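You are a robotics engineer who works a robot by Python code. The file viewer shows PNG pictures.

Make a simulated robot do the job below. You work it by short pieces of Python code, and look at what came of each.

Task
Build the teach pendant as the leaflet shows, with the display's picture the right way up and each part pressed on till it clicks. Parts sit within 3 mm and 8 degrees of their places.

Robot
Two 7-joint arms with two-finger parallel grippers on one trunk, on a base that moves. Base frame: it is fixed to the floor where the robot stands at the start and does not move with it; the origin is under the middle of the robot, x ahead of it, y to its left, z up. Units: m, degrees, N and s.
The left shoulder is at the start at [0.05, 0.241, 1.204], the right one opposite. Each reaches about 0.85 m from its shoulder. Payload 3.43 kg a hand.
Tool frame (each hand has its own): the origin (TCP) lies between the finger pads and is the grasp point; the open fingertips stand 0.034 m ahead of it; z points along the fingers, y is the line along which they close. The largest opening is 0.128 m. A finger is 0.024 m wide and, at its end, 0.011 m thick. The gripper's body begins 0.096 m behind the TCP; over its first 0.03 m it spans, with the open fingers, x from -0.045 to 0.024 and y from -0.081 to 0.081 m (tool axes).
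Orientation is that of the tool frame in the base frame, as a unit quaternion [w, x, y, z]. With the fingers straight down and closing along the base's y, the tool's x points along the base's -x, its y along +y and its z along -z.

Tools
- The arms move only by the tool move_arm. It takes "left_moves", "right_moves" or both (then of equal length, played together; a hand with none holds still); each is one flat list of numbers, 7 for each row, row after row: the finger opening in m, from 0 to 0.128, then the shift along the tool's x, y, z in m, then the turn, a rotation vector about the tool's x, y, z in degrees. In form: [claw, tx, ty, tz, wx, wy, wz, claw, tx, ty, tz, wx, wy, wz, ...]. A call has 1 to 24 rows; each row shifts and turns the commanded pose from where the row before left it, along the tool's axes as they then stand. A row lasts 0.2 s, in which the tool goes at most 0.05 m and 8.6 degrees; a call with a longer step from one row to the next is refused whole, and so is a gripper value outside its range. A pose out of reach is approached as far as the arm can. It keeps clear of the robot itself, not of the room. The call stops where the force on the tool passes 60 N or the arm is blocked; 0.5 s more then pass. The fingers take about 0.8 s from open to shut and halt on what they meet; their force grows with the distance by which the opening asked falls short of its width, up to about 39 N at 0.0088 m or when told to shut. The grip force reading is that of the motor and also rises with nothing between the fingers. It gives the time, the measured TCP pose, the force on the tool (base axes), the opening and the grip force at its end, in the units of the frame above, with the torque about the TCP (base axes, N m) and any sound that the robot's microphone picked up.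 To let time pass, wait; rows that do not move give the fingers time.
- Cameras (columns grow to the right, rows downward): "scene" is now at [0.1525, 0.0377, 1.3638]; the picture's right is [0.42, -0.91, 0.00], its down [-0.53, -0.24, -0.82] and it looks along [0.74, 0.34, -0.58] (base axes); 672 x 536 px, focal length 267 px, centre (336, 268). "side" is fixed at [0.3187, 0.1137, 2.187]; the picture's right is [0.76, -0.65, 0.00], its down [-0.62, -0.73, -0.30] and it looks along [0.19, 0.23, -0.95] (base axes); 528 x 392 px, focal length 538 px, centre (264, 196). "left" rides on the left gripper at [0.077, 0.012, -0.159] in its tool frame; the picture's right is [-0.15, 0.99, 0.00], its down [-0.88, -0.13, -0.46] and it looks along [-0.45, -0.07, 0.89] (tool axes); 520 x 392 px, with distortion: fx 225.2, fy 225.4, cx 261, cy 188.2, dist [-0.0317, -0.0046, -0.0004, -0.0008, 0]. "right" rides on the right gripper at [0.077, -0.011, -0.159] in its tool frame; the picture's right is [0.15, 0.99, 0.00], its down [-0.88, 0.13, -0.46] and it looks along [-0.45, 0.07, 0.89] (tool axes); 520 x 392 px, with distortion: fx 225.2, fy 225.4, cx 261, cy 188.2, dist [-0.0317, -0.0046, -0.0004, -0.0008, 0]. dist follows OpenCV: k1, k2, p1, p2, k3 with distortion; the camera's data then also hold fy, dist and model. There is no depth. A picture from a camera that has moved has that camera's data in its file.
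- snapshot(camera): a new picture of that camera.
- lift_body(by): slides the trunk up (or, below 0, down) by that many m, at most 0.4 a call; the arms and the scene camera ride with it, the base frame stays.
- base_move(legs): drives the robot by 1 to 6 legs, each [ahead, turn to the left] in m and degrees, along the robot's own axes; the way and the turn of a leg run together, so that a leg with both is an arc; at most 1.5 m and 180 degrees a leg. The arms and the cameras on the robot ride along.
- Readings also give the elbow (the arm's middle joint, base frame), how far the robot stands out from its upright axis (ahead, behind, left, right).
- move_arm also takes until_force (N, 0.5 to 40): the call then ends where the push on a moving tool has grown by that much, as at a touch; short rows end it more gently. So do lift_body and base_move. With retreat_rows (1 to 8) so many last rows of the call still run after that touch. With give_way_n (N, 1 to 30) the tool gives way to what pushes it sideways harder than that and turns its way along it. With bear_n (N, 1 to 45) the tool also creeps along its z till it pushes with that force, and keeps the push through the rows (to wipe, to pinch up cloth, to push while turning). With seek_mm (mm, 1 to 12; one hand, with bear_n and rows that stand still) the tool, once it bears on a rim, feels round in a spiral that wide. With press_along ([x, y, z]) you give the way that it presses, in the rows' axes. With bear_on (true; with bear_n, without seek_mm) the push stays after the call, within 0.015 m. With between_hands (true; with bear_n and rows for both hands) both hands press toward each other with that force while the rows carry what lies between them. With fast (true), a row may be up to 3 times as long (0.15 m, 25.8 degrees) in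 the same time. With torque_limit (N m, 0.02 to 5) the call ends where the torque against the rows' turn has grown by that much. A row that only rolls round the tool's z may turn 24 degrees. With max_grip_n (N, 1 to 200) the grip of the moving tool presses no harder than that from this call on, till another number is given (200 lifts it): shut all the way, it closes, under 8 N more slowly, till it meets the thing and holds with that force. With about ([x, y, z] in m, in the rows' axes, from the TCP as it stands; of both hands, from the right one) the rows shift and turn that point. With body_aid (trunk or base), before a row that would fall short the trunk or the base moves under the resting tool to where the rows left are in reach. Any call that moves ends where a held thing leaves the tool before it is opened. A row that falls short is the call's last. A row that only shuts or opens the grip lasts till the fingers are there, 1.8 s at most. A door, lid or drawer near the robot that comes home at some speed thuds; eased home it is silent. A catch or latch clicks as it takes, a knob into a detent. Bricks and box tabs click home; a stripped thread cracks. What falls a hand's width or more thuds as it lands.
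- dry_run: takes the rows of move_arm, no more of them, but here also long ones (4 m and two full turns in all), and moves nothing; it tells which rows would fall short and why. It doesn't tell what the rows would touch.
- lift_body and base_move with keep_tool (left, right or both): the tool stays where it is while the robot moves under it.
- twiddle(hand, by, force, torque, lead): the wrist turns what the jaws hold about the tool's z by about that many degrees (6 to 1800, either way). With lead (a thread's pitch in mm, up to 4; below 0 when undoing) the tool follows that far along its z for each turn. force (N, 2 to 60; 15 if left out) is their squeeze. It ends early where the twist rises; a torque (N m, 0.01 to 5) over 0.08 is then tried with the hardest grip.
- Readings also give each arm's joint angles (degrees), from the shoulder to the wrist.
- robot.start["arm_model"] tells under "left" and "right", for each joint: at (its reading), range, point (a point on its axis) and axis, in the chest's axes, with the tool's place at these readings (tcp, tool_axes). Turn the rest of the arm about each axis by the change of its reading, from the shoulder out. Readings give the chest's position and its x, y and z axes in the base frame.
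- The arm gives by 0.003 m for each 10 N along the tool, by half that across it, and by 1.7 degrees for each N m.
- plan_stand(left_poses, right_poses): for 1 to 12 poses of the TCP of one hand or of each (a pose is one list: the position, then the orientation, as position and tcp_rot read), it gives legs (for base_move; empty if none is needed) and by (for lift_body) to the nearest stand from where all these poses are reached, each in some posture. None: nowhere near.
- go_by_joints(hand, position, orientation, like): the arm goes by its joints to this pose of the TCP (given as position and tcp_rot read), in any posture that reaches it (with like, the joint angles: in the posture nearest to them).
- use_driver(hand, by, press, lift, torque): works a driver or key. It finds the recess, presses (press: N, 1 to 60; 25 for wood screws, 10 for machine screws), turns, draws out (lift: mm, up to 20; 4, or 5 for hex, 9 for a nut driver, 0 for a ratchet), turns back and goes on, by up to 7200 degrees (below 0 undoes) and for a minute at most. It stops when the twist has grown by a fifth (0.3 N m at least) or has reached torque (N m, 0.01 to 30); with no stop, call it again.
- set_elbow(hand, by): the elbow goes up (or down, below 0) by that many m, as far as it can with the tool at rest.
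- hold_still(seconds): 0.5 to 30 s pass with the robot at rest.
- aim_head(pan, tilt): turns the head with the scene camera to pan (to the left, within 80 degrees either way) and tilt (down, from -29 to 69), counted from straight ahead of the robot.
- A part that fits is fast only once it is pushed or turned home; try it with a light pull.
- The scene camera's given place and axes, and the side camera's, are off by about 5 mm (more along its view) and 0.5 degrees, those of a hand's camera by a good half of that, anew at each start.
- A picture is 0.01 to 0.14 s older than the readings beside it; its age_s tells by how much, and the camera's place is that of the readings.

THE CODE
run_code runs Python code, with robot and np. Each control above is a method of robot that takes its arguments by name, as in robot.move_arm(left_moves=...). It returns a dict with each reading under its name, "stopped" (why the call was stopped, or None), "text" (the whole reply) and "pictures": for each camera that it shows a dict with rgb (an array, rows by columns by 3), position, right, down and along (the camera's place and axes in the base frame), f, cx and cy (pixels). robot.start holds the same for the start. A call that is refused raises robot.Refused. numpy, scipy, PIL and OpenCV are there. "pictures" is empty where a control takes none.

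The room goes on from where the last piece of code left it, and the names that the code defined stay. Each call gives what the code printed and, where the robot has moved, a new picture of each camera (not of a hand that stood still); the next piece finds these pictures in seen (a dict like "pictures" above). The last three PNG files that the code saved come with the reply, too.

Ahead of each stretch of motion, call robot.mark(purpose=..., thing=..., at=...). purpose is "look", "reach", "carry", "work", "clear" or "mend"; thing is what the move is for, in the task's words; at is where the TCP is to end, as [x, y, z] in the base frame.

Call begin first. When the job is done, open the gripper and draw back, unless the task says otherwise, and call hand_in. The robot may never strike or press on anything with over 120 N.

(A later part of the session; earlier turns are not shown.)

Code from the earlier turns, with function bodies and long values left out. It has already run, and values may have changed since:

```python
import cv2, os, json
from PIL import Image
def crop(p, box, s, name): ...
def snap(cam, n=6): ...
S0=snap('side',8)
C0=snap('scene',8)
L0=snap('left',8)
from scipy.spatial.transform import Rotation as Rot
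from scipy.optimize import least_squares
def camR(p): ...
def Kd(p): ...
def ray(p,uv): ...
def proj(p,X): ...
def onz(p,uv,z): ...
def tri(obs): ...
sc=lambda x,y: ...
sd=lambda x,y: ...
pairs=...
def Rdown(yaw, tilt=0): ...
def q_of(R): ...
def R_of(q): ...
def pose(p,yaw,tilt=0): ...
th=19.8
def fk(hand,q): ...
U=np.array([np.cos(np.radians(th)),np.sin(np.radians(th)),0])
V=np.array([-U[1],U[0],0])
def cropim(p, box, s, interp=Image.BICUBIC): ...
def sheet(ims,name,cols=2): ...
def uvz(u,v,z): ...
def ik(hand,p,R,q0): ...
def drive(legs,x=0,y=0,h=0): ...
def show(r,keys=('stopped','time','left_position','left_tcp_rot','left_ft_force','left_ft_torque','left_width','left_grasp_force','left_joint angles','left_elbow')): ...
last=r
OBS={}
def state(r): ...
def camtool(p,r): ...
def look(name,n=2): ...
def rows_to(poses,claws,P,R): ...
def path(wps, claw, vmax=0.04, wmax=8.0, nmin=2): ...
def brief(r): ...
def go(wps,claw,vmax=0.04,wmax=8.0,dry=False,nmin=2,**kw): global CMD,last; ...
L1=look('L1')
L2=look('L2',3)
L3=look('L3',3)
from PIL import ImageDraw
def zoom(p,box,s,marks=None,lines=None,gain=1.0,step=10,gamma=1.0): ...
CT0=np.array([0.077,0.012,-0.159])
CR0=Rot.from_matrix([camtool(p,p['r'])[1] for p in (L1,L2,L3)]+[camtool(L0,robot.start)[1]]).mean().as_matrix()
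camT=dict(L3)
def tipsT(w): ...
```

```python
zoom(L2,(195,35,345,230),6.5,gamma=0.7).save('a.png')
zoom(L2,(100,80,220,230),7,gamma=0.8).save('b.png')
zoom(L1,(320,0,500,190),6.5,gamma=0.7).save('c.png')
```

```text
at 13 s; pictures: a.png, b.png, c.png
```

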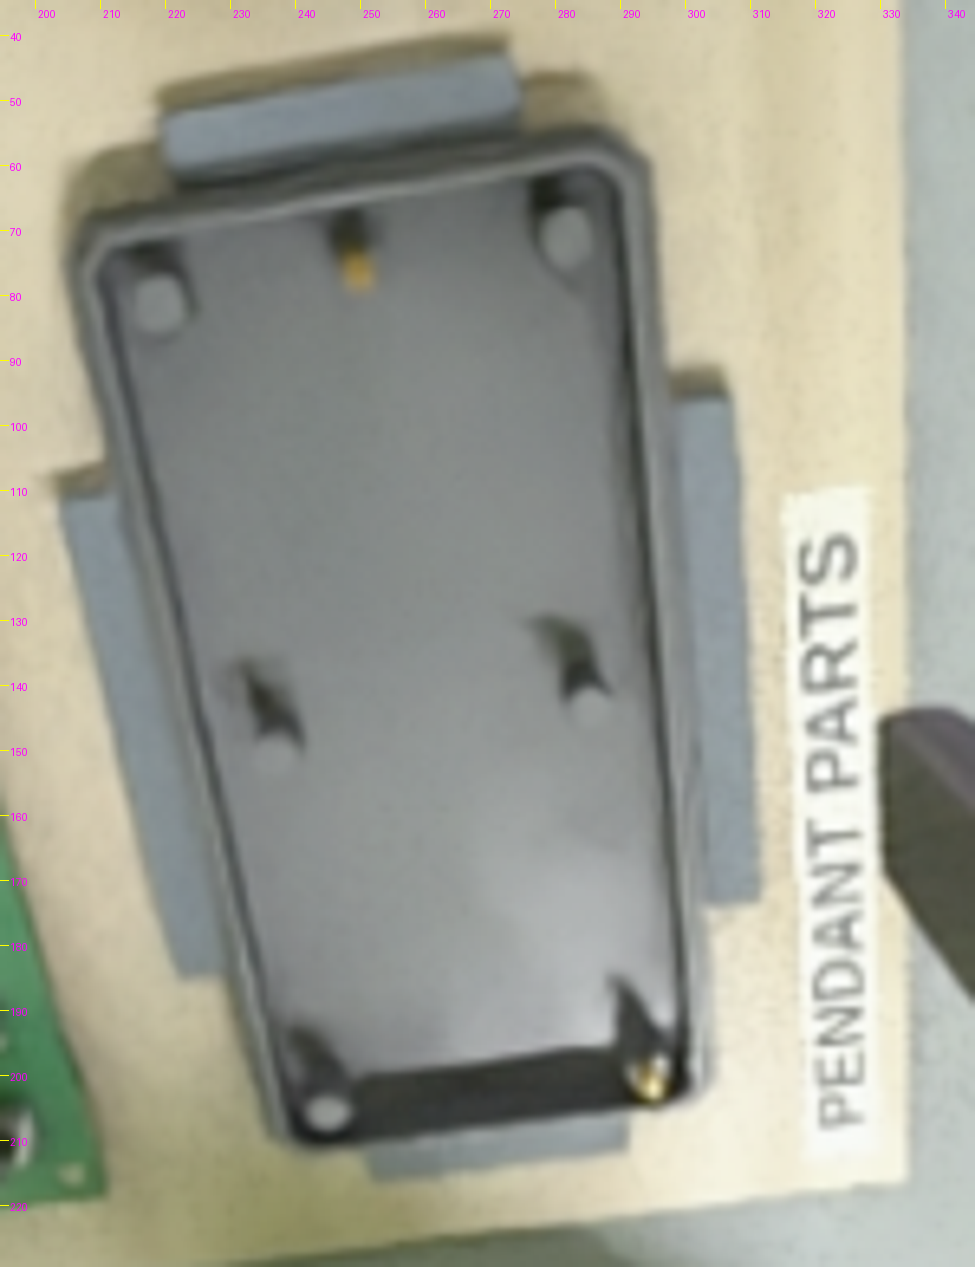

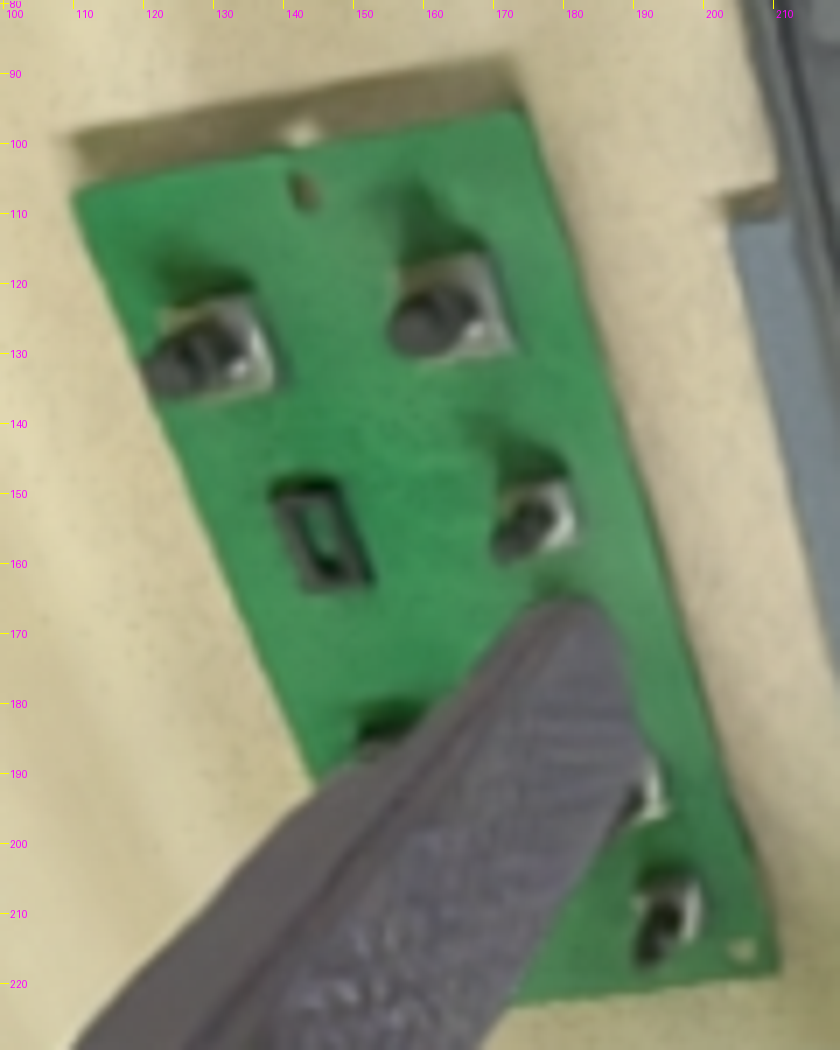

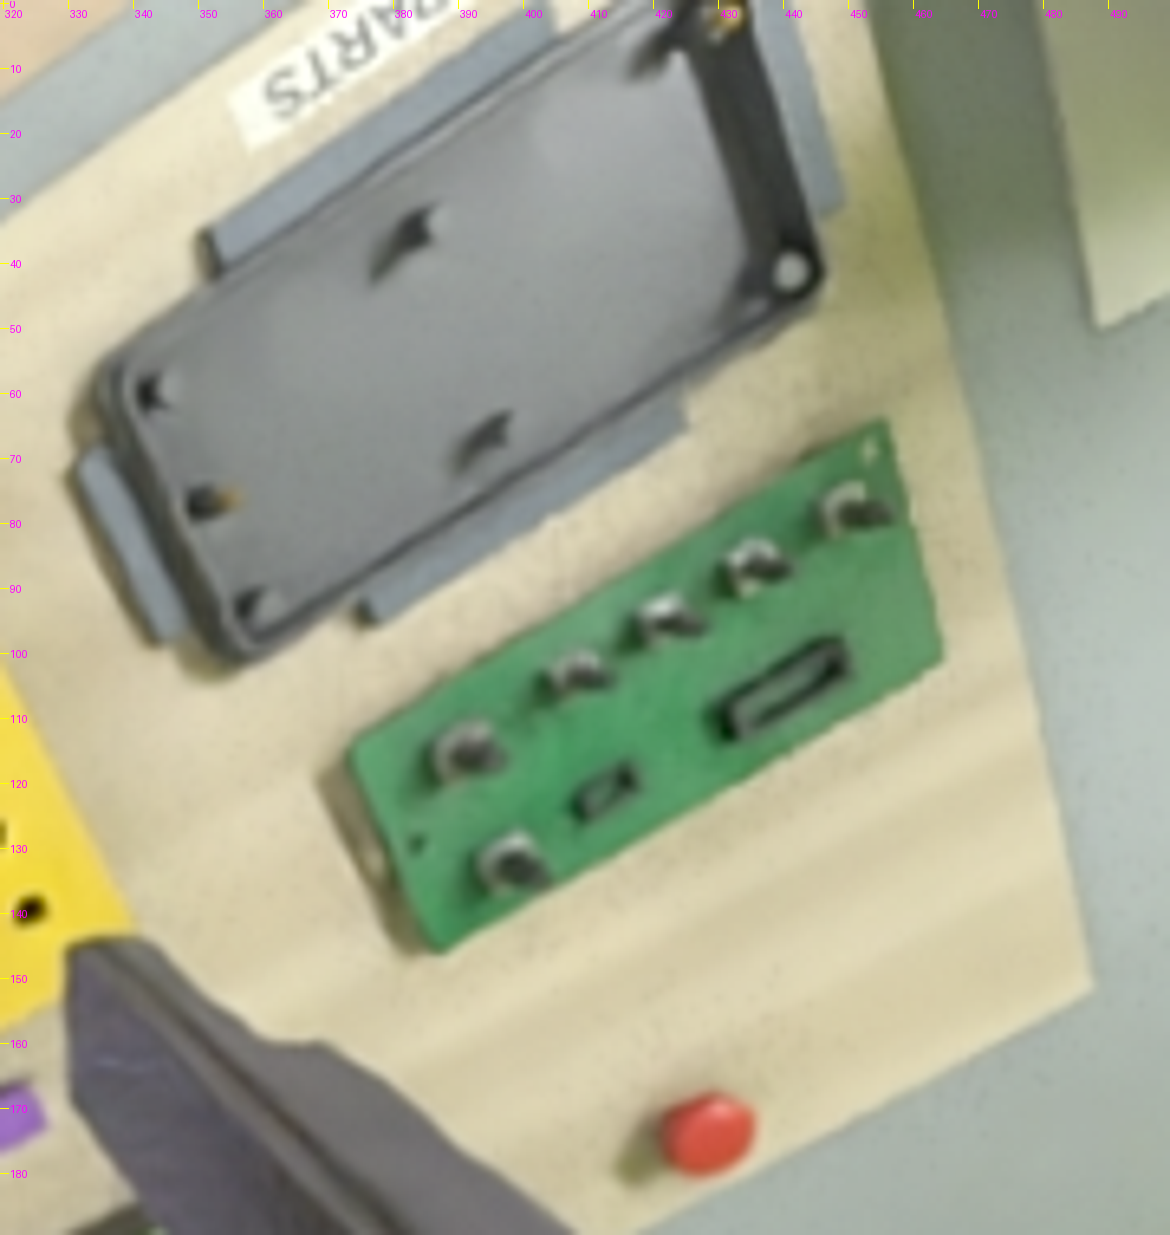

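```python
FE=[]  # (view, name, (u,v), sigma)
def add(view,box,s,d,sig=0.4):
    for k,(x,y) in d.items(): FE.append((view,k,(box[0]+x/s-0.5,box[1]+y/s-0.5),sig))
add('L3',(200,50),7,dict(pcbBR=(92,183),pcbFR=(678,88),pcbFL=(757,1147),pcbBL=(315,1207),slot=(385,190),hole=(714,1122),stE=(257,398),stK=(570,350)))
add('L3',(315,0),6,dict(poBR=(260,275),poFR=(713,211),poBM=(264,796),poFM=(614,745),pin2=(513,233),pin1=(592,1162),labFR=(886,510),labBR=(799,521),labBL=(660,1237),labFL=(722,1230),matFL=(747,1258)))
add('L2',(195,35),6.5,dict(poBR=(160,303),poFR=(566,236),poBM=(276,756),poFM=(590,710),poBL=(327,1112),pin2=(359,279),pin1=(653,1092),labFR=(871,485),labBR=(783,495),labFL=(874,1156),labBL=(803,1163),matFL=(908,1182)))
add('L2',(100,80),7,dict(pcbBR=(70,192),pcbFR=(520,106),pcbFL=(780,971),slot=(304,192),hole=(741,949),stE=(168,378),stK=(412,335)))
add('L1',(320,0),6.5,dict(pcbFR=(347,750),pcbBR=(437,955),pcbBL=(945,658),pcbFL=(886,418),slot=(417,843),hole=(869,450),poBL=(791,271),poFR=(176,384),pin2=(234,497),labFR=(226,95),labBR=(248,151),matBL=(1096,988),red=(708,1135)),0.5)
for k,(a,b) in pairs.items():
    if k in('pin1','pin2'): continue
    FE.append(('C0',k,sc(*a),0.7)); FE.append(('S0',k,sd(*b),0.7))
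def blob(p,uv,rad,fn):
    a=p['rgb'].astype(float); m=fn(a[...,0],a[...,1],a[...,2]); yy,xx=np.mgrid[:a.shape[0],:a.shape[1]]
    m&=(xx-uv[0])**2+(yy-uv[1])**2<rad**2; return (xx[m].mean(),yy[m].mean()),m.sum()
COL=dict(red=lambda r,g,b:(r>1.9*g)&(r>70),blue=lambda r,g,b:(b>1.3*r)&(b>g*1.15),green=lambda r,g,b:(g>1.3*r)&(g>1.2*b),orange=lambda r,g,b:(r>1.5*g)&(r>90),purple=lambda r,g,b:(b>1.25*g)&(r>1.1*g))
for v,k,uv in [('L2','red',(47,167)),('L2','blue',(11,116)),('L2','green',(36,38)),('L3','red',(120,153)),('L3','blue',(80,87)),('L1','orange',(324,230)),('L1','purple',(320,172))]:
    c,n=blob(OBS[v],uv,20 if v!='L1' else 9,COL[k]); print(v,k,c,n); FE.append((v,k,c,0.7))
FIX={'C0':C0,'S0':S0}
def cam_with(p,t,w):
    R=camR(p); q=dict(p); Rn=R@Rot.from_rotvec(w).as_matrix()
    q.update(position=p['position']+R@t,right=Rn[:,0],down=Rn[:,1],along=Rn[:,2]); return q
def toolpose(p):
    # best guess of the tool's pose from the camera's data and the TCP reading
    P,R=state(p['r']); Rc=camR(p)@CR0.T; Pc=p['position']-Rc@CT0
    Rm=Rot.from_matrix([R,Rc]).mean([1,2]).as_matrix()
    return (P+2*Pc)/3,Rm
def mkcam(p,P,R,he):
    Rc=R@CR0@Rot.from_rotvec(he[3:6]).as_matrix(); q=dict(p)
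    q.update(position=P+R@(CT0+he[:3]),right=Rc[:,0],down=Rc[:,1],along=Rc[:,2],P=P,R=R); return q
FT=[(np.array([0.012,-0.064,0.034]),(184.6,165.0)),(np.array([-0.012,-0.064,0.034]),(191.3,187.5)),(np.array([0.012,0.064,0.034]),(329.7,145.3)),(np.array([-0.012,0.064,0.034]),(330.1,169.0)),
    (np.array([0.012,-0.055,0.034]),(194.3,163.6)),(np.array([-0.012,-0.055,0.034]),(200.8,186.7)),(np.array([0.012,0.055,0.034]),(319.4,146.6)),(np.array([-0.012,0.055,0.034]),(320.2,170.2))]
PTS={}
def BA(verbose=True,usef=True):
    global HE,CAM,PTS,FPAR
    views=sorted({f[0] for f in FE}); cnt={}
    for f in FE: cnt[f[1]]=cnt.get(f[1],0)+1
    names=[k for k in cnt if cnt[k]>1]; fe=[f for f in FE if f[1] in names]
    base={v:(None if v in FIX else toolpose(OBS[v])) for v in views}
    X0=np.array([tri([((FIX.get(f[0]) or OBS[f[0]]),f[2]) for f in fe if f[1]==k])[0] for k in names])
    byv={v:(np.array([names.index(f[1]) for f in fe if f[0]==v],int),np.array([f[2] for f in fe if f[0]==v]),np.array([f[3] for f in fe if f[0]==v])) for v in views}
    def cams(x):
        he=x[:6]; o={}
        for i,v in enumerate(views):
            d=x[8+6*i:14+6*i]
            o[v]=cam_with(FIX[v],d[:3],d[3:]) if v in FIX else mkcam(OBS[v],base[v][0]+d[:3],Rot.from_rotvec(d[3:]).as_matrix()@base[v][1],he)
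        return o
    n0=8+6*len(views)
    def f(x):
        c=cams(x); X=x[n0:].reshape(-1,3); r=[x[:3]/0.003,x[3:6]/np.radians(0.35),[x[6]/0.002,x[7]/0.001]]
        for i,v in enumerate(views):
            d=x[8+6*i:14+6*i]
            r+=[d[:3]/(0.007 if v in FIX else 0.0005),d[3:]/np.radians(0.6 if v in FIX else 0.08)]
            idx,uv,sg=byv[v]
            if len(idx): r.append(((proj(c[v],X[idx])-uv)/sg[:,None]).ravel())
        if usef:
            ct=mkcam(L3,np.zeros(3),np.eye(3),x[:6])
            r.append((proj(ct,[p+[0,np.sign(p[1])*x[6],x[7]] for p,_ in FT])-np.array([u for _,u in FT])).ravel()/0.6)
        return np.concatenate(r)
    s=least_squares(f,np.r_[np.zeros(n0),X0.ravel()],x_scale=1e-3,loss='soft_l1',f_scale=2)
    HE=s.x[:6]; FPAR=s.x[6:8]; CAM=cams(s.x); PTS=dict(zip(names,s.x[n0:].reshape(-1,3)))
    sd_=np.sqrt(np.diag(np.linalg.inv(s.jac.T@s.jac)))
    print('HE mm',HE[:3]*1e3,'+-',sd_[:3]*1e3,'deg',np.degrees(HE[3:]),'+-',np.degrees(sd_[3:6]),'finger',FPAR*1e3,'cost',s.cost,len(s.fun)-len(s.x))
    if verbose:
        for i,v in enumerate(views): print(v,s.x[8+6*i:11+6*i]*1e3,np.degrees(s.x[11+6*i:14+6*i]))
        for j,k in enumerate(names):
            X=PTS[k]; print('%8s'%k,T(X)*1e3,'+-',np.round(sd_[n0+3*j:n0+3*j+3]*1e3,1),'res',[(f[0],float(np.round(np.linalg.norm(proj(CAM[f[0]],X)-f[2]),1))) for f in fe if f[1]==k])
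def T(X): X=np.array(X); return np.round(np.stack([X@U,X@V,X[...,2]],-1),4)
BA()
```

```text
L2 red (np.float64(47.22883295194508), np.float64(167.4462242562929)) 437
L2 blue (np.float64(11.055776892430279), np.float64(116.42629482071713)) 251
L2 green (np.float64(35.580736543909346), np.float64(38.50991501416431)) 353
L3 red (np.float64(119.9347471451876), np.float64(152.9200652528548)) 613
L3 blue (np.float64(80.39627659574468), np.float64(87.70478723404256)) 376
L1 orange (np.float64(323.5), np.float64(229.44444444444446)) 36
L1 purple (np.float64(320.6547619047619), np.float64(171.64285714285714)) 84
HE mm [-0.3927  1.8349  1.2727] +- [1.0064 0.6    1.6092] deg [-0.2306  0.1442  0.1279] +- [0.164  0.1313 0.1189] finger [ 1.7041 -0.0622] cost 27.71655289804527 107
C0 [-2.2228 -4.3882 -4.9133] [-0.2929 -0.3478 -0.1581]
L1 [ 0.1728 -0.105   0.0787] [ 0.0151 -0.0256 -0.0266]
L2 [ 0.1794 -0.0466  0.1565] [ 0.017  -0.0448  0.0259]
L3 [-0.3424  0.1476 -0.2582] [-0.0236  0.0357 -0.0326]
S0 [-1.5148  2.6576  2.1147] [-0.08    0.0671  0.2416]
   pcbBR [756.5  29.1 883.2] +- [0.8 0.9 2.6] res [('L3', 0.1), ('L2', 0.2), ('L1', 0.2), ('C0', 0.3), ('S0', 1.3)]
   pcbFR [676.6  28.8 883.8] +- [0.5 0.7 2.4] res [('L3', 0.5), ('L2', 0.3), ('L1', 0.3), ('C0', 0.6), ('S0', 1.3)]
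   pcbFL [675.6 198.3 885.7] +- [0.6 1.3 2.5] res [('L3', 0.2), ('L2', 0.4), ('L1', 0.1), ('C0', 0.5), ('S0', 0.9)]
   pcbBL [756.8 200.9 882.9] +- [0.7 1.8 3. ] res [('L3', 0.3), ('L1', 0.6), ('C0', 0.4), ('S0', 0.6)]
    slot [717.   35.9 883.4] +- [0.6 0.8 2.5] res [('L3', 0.1), ('L2', 0.2), ('L1', 0.4)]
    hole [682.6 192.7 884.1] +- [0.7 1.4 2.7] res [('L3', 0.3), ('L2', 0.4), ('L1', 0.3)]
     stE [737.   57.7 907.3] +- [0.7 0.9 2.5] res [('L3', 0.4), ('L2', 0.5)]
     stK [696.   57.7 906.1] +- [0.5 0.8 2.4] res [('L3', 0.2), ('L2', 0.3)]
    poBR [621.6  23.2 889.7] +- [0.5 0.7 2.3] res [('L3', 0.3), ('L2', 0.4)]
    poFR [554.   23.  891.1] +- [0.6 0.6 2.2] res [('L3', 0.1), ('L2', 0.3), ('L1', 0.6)]
    poBM [617.7 102.8 888.9] +- [0.6 0.8 2.4] res [('L3', 0.2), ('L2', 0.2)]
    poFM [558.  101.8 891.1] +- [0.8 0.7 2.4] res [('L3', 0.1), ('L2', 0.1)]
    pin2 [587.9  23.4 897.8] +- [0.5 0.6 2.2] res [('L3', 0.6), ('L2', 0.7), ('L1', 0.1)]
    pin1 [553.5 181.4 897.8] +- [1.  1.  2.5] res [('L3', 0.0), ('L2', 0.0)]
   labFR [500.6  72.1 870.9] +- [0.8 0.6 2.3] res [('L3', 0.1), ('L2', 0.3), ('L1', 0.4)]
   labBR [516.5  72.  870.7] +- [0.7 0.6 2.3] res [('L3', 0.2), ('L2', 0.2), ('L1', 0.3)]
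   labBL [518.9 218.4 875.6] +- [1.4 1.2 2.7] res [('L3', 0.3), ('L2', 0.3)]
   labFL [501.7 221.7 871.7] +- [1.5 1.2 2.7] res [('L3', 0.2), ('L2', 0.3)]
   matFL [493.5 231.  870.8] +- [1.2 1.1 2.5] res [('L3', 0.2), ('L2', 0.1), ('C0', 0.4), ('S0', 1.2)]
    poBL [621.8 180.6 890.9] +- [0.7 6.1 9.5] res [('L2', 0.1), ('L1', 0.2)]
   matBL [911.6 233.2 870.4] +- [2.3 3.2 4.1] res [('L1', 0.1), ('C0', 0.3), ('S0', 0.3)]
     red [876.6  88.3 884. ] +- [2.  1.8 3.5] res [('L1', 0.3), ('C0', 0.2), ('S0', 0.6), ('L2', 0.3), ('L3', 0.4)]
   matFR [ 497.2 -229.9  863.6] +- [3.3 1.9 6.8] res [('C0', 0.4), ('S0', 0.5)]
   matBR [ 911.8 -225.6  869.4] +- [4.7 2.  6.3] res [('C0', 0.2), ('S0', 0.1)]
    blue [892.5  17.8 878.5] +- [2.6 1.4 3.8] res [('C0', 0.1), ('S0', 0.3), ('L2', 0.1), ('L3', 0.1)]
   green [812.2 -52.9 879. ] +- [3.2 1.1 4.2] res [('C0', 0.1), ('S0', 0.1), ('L2', 0.1)]
  orange [ 884.8 -187.3  876. ] +- [4.3 1.6 5.8] res [('C0', 0.1), ('S0', 0.1), ('L1', 0.1)]
   black [ 817.9 -179.5  879. ] +- [3.9 1.8 5.8] res [('C0', 0.2), ('S0', 0.1)]
   white [ 708.6 -193.1  879.3] +- [3.5 1.6 5.7] res [('C0', 0.2), ('S0', 0.2)]
  purple [ 728.8 -117.4  882.9] +- [2.8 1.4 5.2] res [('C0', 0.2), ('S0', 0.1), ('L1', 0.2)]
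    disp [ 801.2 -116.9  898.5] +- [3.5 1.8 5.3] res [('C0', 0.1), ('S0', 0.1)]
      h1 [661.7 -77.8 896.3] +- [2.9 1.6 5.1] res [('C0', 0.1), ('S0', 0.1)]
      h4 [577.1 -77.9 896.7] +- [2.7 1.6 5.3] res [('C0', 0.0), ('S0', 0.0)]
      hk [539.5 -80.5 897.9] +- [2.6 1.6 5.5] res [('C0', 0.0), ('S0', 0.0)]
      he [ 538.9 -122.1  898.5] +- [2.8 1.6 5.6] res [('C0', 0.1), ('S0', 0.1)]
at 13 s; pictures: none, as the robot has not moved
```

```python
z2=lambda box,s,x,y:(box[0]+x/s-0.5,box[1]+y/s-0.5)
for k,a,b in [('lipBR1',(88,265),(183,228)),('lipBR2',(105,238),(215,195)),('lipFR1',(597,155),(748,124)),('lipFR2',(630,188),(775,150)),('outFR1',(590,128),(750,97)),('outFR2',(652,165),(787,135)),('outBR1',(66,250),(138,205)),('outBR2',(88,215),(178,167)),('nestR',(160,120),(257,66)),('nestF',(730,398),(793,407)),('nestF2',(762,902),(693,962)),('nestB',(57,502),(54,508))]:
    X,e=tri([(CAM['L2'],z2((195,35),6.5,*a)),(CAM['L3'],z2((315,0),6,*b))]); print(k,T(X)*1e3,e)
def ortho(c,z,u0,u1,v0,v1,res=0.0002,gamma=0.8,grid=0.01,marks=None):
    # top view in table axes: picture's up is +u, its left is +v
    uu=np.arange(u1,u0,-res); vv=np.arange(v1,v0,-res); G=uu[:,None,None]*U+vv[None,:,None]*V+[0,0,z]
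    m=proj(c,G.reshape(-1,3)).reshape(len(uu),len(vv),2).astype(np.float32)
    a=cv2.remap(c['rgb'],m[...,0],m[...,1],cv2.INTER_CUBIC); a=((a/255.)**gamma*255).astype(np.uint8)
    im=Image.fromarray(a); d=ImageDraw.Draw(im)
    for u in np.arange(np.ceil(u0/grid),u1/grid)*grid:
        y=(u1-u)/res; d.line([(0,y),(8,y)],fill=(255,255,0)); d.text((10,y-5),'%.0f'%(u*1e3),fill=(255,0,255))
    for v in np.arange(np.ceil(v0/grid),v1/grid)*grid:
        x=(v1-v)/res; d.line([(x,0),(x,8)],fill=(255,255,0)); d.text((x+2,8),'%.0f'%(v*1e3),fill=(255,0,255))
    for mk in (marks if marks is not None else []):
        x,y=(v1-mk[1])/res,(u1-mk[0])/res
        d.line([(x-4,y),(x+4,y)],fill=(255,0,0)); d.line([(x,y-4),(x,y+4)],fill=(255,0,0))
        if len(mk)>2: d.ellipse([x-mk[2]/res,y-mk[2]/res,x+mk[2]/res,y+mk[2]/res],outline=(255,0,0))
    return im
sheet([ortho(CAM[v],0.887,0.52,0.655,-0.01,0.215,gamma=0.6) for v in('L2','L3')],'a.png',1)
sheet([ortho(CAM[v],0.884,0.665,0.77,0.01,0.215) for v in('L2','L3')],'b.png',1)
sheet([zoom(C0,(255,270,355,355),10,gamma=0.7)],'c.png',1)
```

```text
lipBR1 [632.4  15.5 887.8] [array([0.1, 0.2]), array([-0. , -0.3])]
lipBR2 [628.3  12.1 889.5] [array([0.1, 0.2]), array([-0. , -0.2])]
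lipFR1 [547.3  11.8 886.8] [array([0. , 0.1]), array([ 0. , -0.1])]
lipFR2 [542.6  16.5 886.9] [array([-0.1, -0.8]), array([-0.1,  0.9])]
outFR1 [548.1   8.2 887.6] [array([0.1, 0.4]), array([ 0. , -0.5])]
outFR2 [538.2  14.  883. ] [array([-0.1, -0.3]), array([-0. ,  0.4])]
outBR1 [637.   11.9 881.3] [array([-0.2, -0.5]), array([0.1, 0.6])]
outBR2 [631.6   7.6 883.2] [array([-0.1, -0.2]), array([0. , 0.3])]
nestR [617.6  -4.6 876.9] [array([-0.1, -0.2]), array([0. , 0.2])]
nestF [526.8  52.6 878.2] [array([0., 0.]), array([ 0., -0.])]
nestF2 [525.7 151.6 877.2] [array([0., 0.]), array([-0., -0.])]
nestB [650.   52.5 877.2] [array([-0., -0.]), array([0., 0.])]
at 13 s; pictures: a.png, b.png, c.png
```

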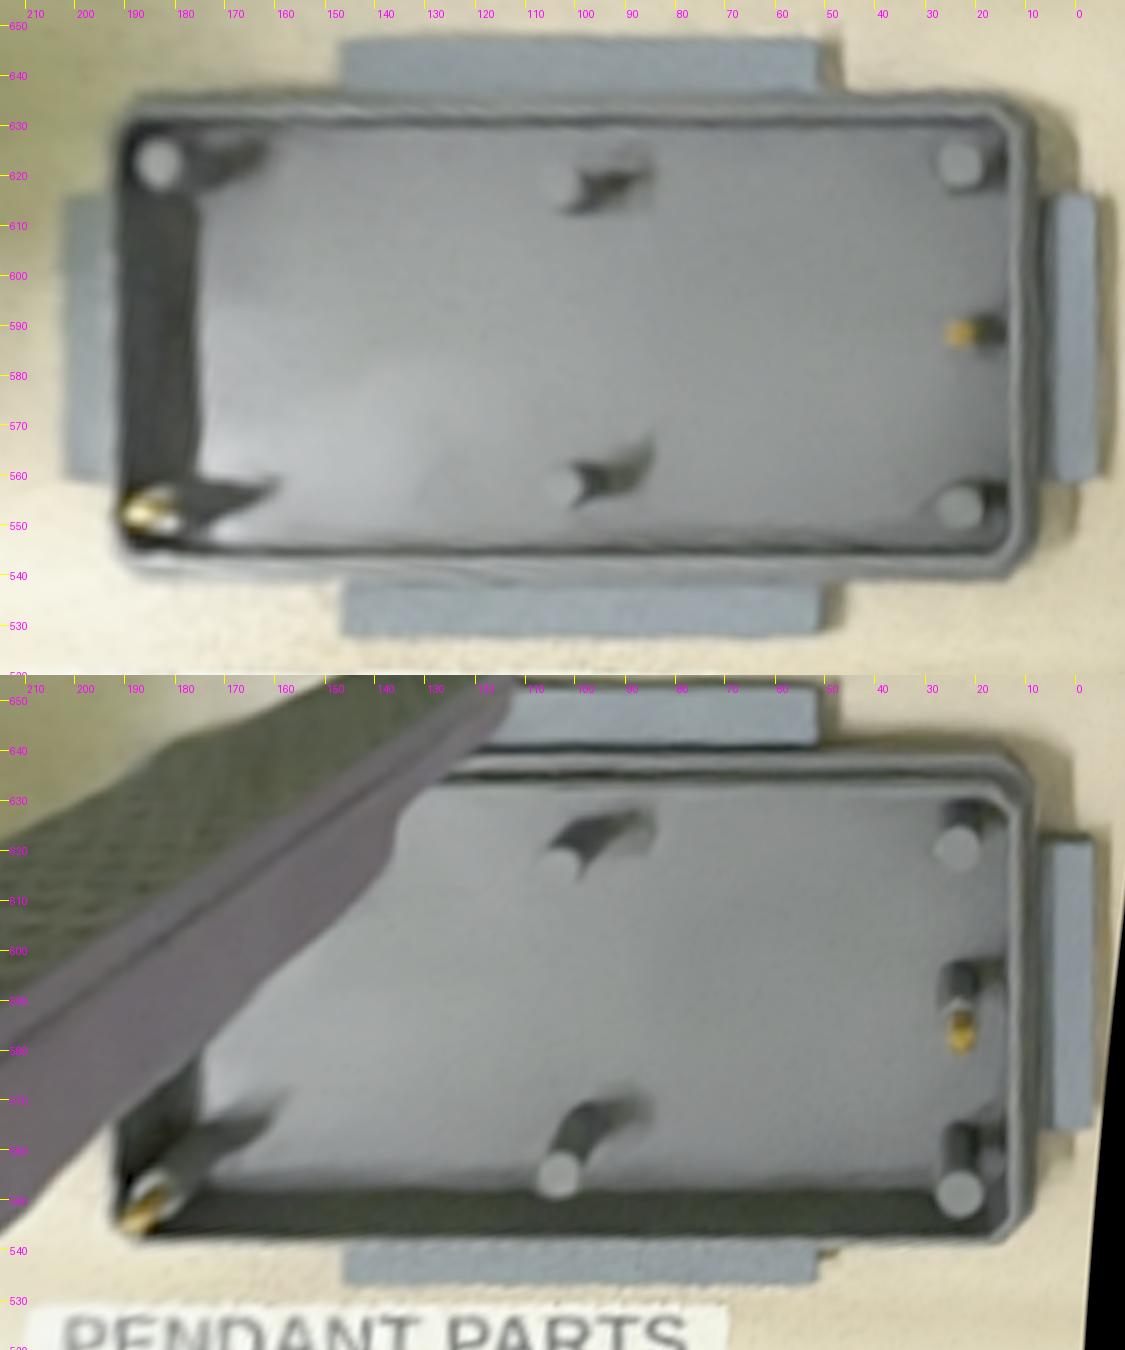

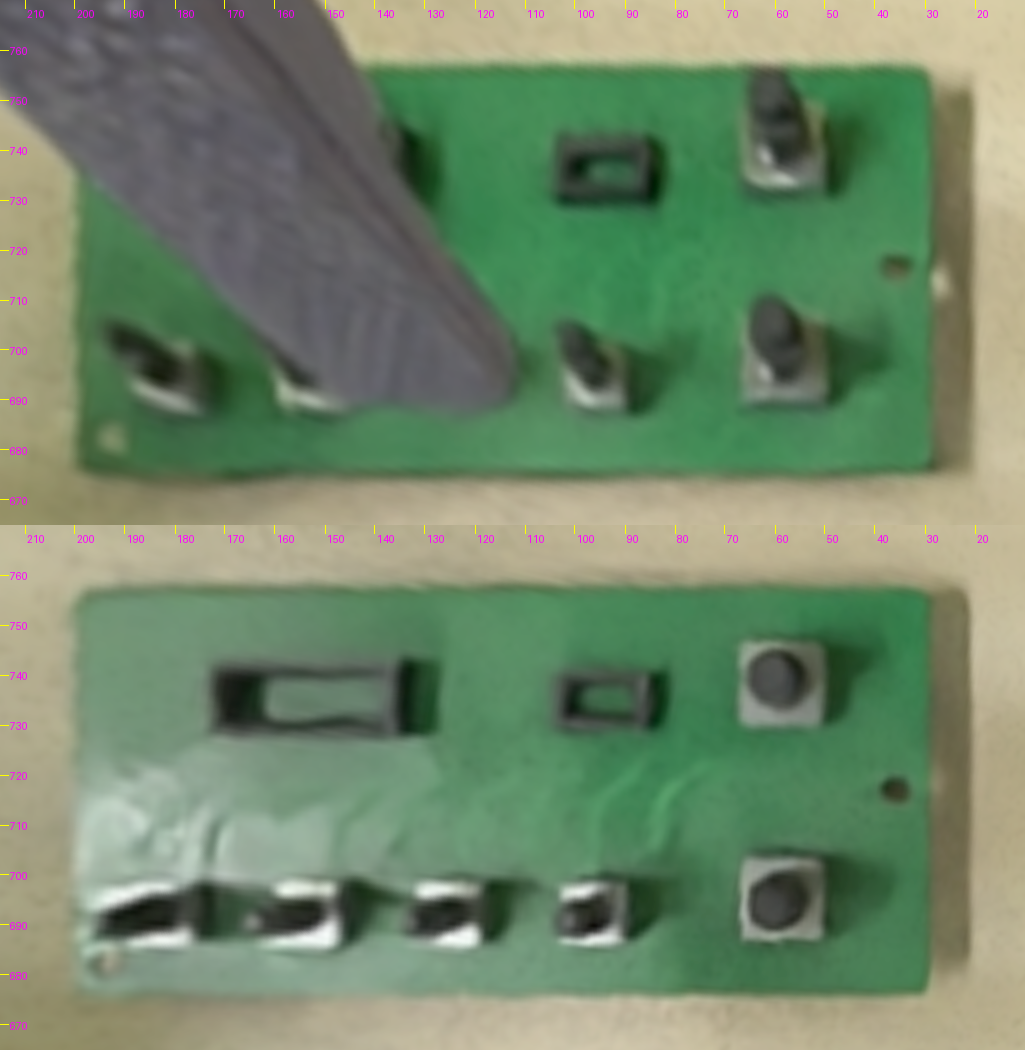

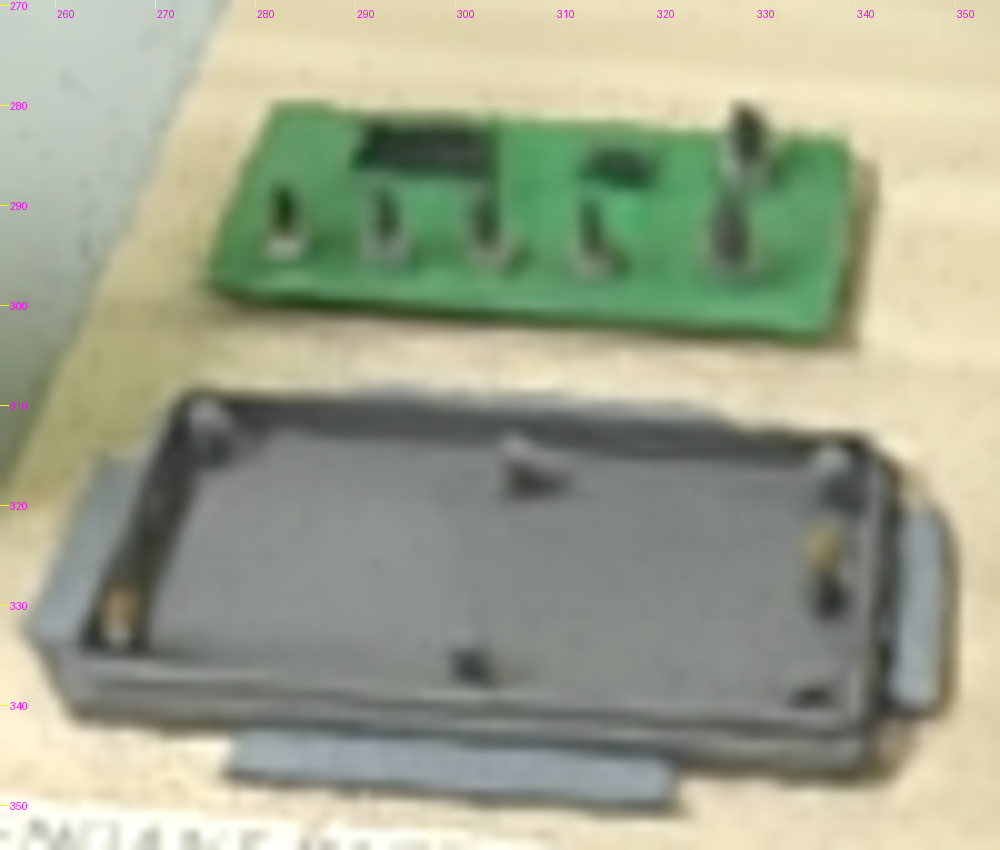

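```python
def yawof(R): return np.degrees(np.arctan2(-R[1,0],-R[0,0]))-th
def offs():
    for v in CAM:
        if v in FIX: continue
        c=CAM[v]; print(v,'P',T(c['P'])*1e3,'P-cmd',T(c['P']-OBS[v]['cmd'][0])*1e3,'rot err (uvz axes)',T(Rot.from_matrix(c['R']@OBS[v]['cmd'][1].T).as_rotvec(degrees=True)),'yaw %.2f'%yawof(c['R']))
offs()
go([(uvz(0.7162,0.1125,0.93),Rdown(th+90)),(uvz(0.7162,0.1125,0.912),Rdown(th+90))],0.09,vmax=0.02)
r=go([(uvz(0.7162,0.1125,0.897),Rdown(th+90))],0.09,vmax=0.0015,until_force=2.5)
L4=look('L4',3); P,R=toolpose(L4); print(T(P),yawof(R))
zoom(L4,(190,30,340,250),5).save('a.png')
```

```text
L1 P [ 548.5 -163.9 1193.1] P-cmd [ 0.1 -1.6 -0.2] rot err (uvz axes) [-0.0105  0.0204 -0.0553] yaw -25.81
L2 P [589.8  98.  998.6] P-cmd [-0.2 -2.  -1.4] rot err (uvz axes) [-0.3889 -0.2718 -0.0087] yaw 89.99
L3 P [725.4 109.5 964.6] P-cmd [ 2.4 -2.5 -0.4] rot err (uvz axes) [-0.0805  0.2794 -0.0209] yaw 89.98
t 14.6 stopped None uvz [0.7154 0.1115 0.9109] cmd [0.7162 0.1125 0.912 ] yaw-th 89.99 zaxis [ 0.0054 -0.0062 -1.    ] 
  F [-0.5, -0.1, -0.5] T [0.02, -0.01, 0.01] w 0.0902 g 0.1 q [43.1, 105.4, -64.6, 99.2, -81.2, 68.1, -69.4] chest z 1.2011 ["left joints allow a turn about the tool's z of: [100.0, -240.0]"]
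t 16.7 stopped stopped in row 8 (left hand): the force on the tool changed by as much as was asked; the commanded pose now lies on the row's line, as far along as the tool got uvz [0.7148 0.1108 0.9028] cmd [0.7148 0.1108 0.9028] yaw-th 89.99 zaxis [ 0.0054 -0.0062 -1.    ] 
  F [-0.1, 0.7, 0.5] T [0.02, 0.02, -0.02] w 0.0902 g 0.1 q [42.6, 104.9, -65.1, 99.1, -81.6, 67.1, -69.1] chest z 1.201 ["left joints allow a turn about the tool's z of: [100.0, -240.0]", "stopped in row 8 (left hand): the force on the tool changed by as much as was asked; the commanded pose now lies on the row's line, as far along as the tool got"]
[0.7162 0.1097 0.9037] 89.92903908888434
at 17 s; pictures: scene, left, side, a.png
```

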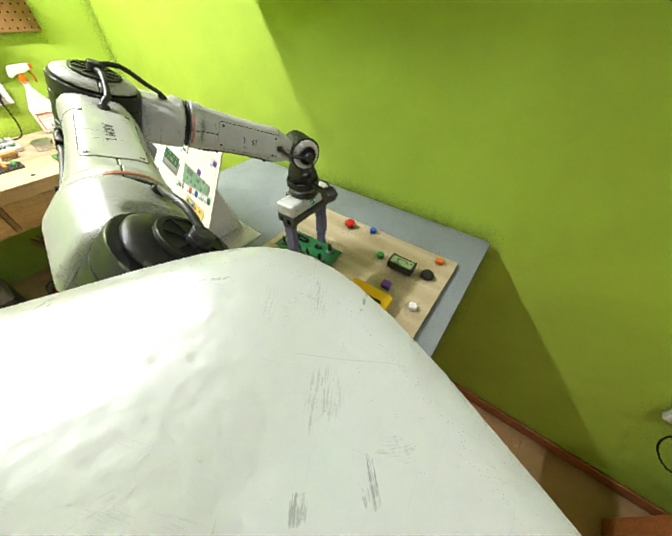

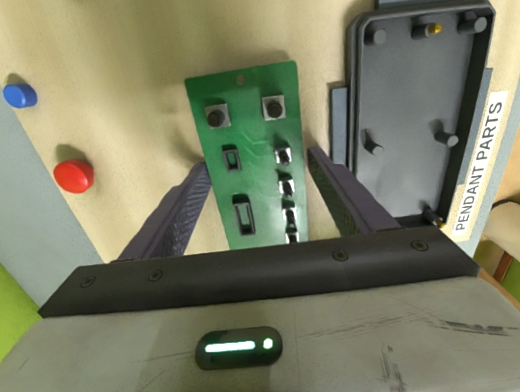

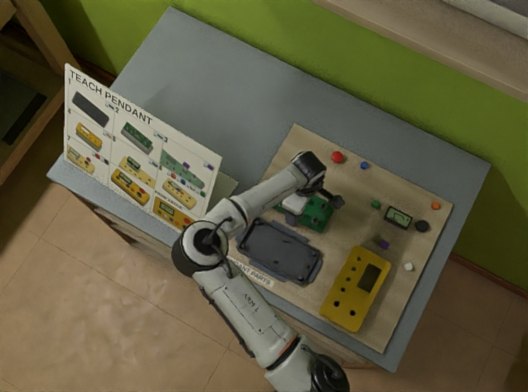

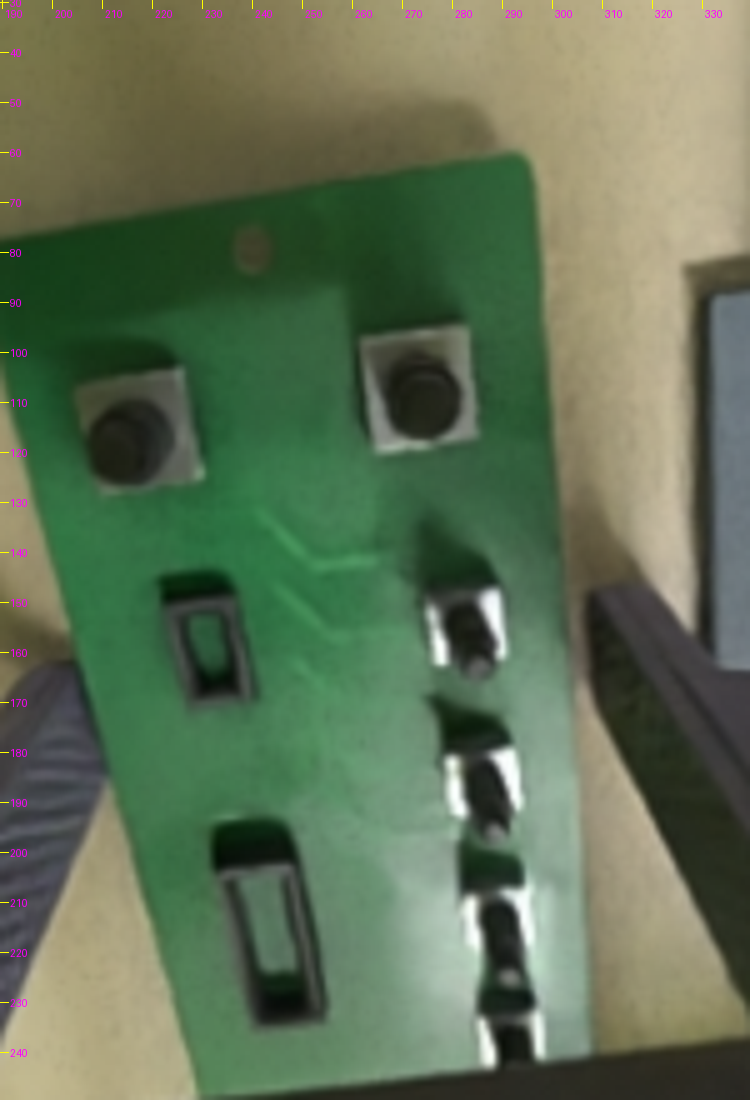

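```python
zoom(L4,(325,0,515,245),5,gamma=0.7).save('a.png')
zoom(L4,(175,50,315,250),6,gamma=0.7).save('b.png')
```

```text
at 17 s; pictures: a.png, b.png
```

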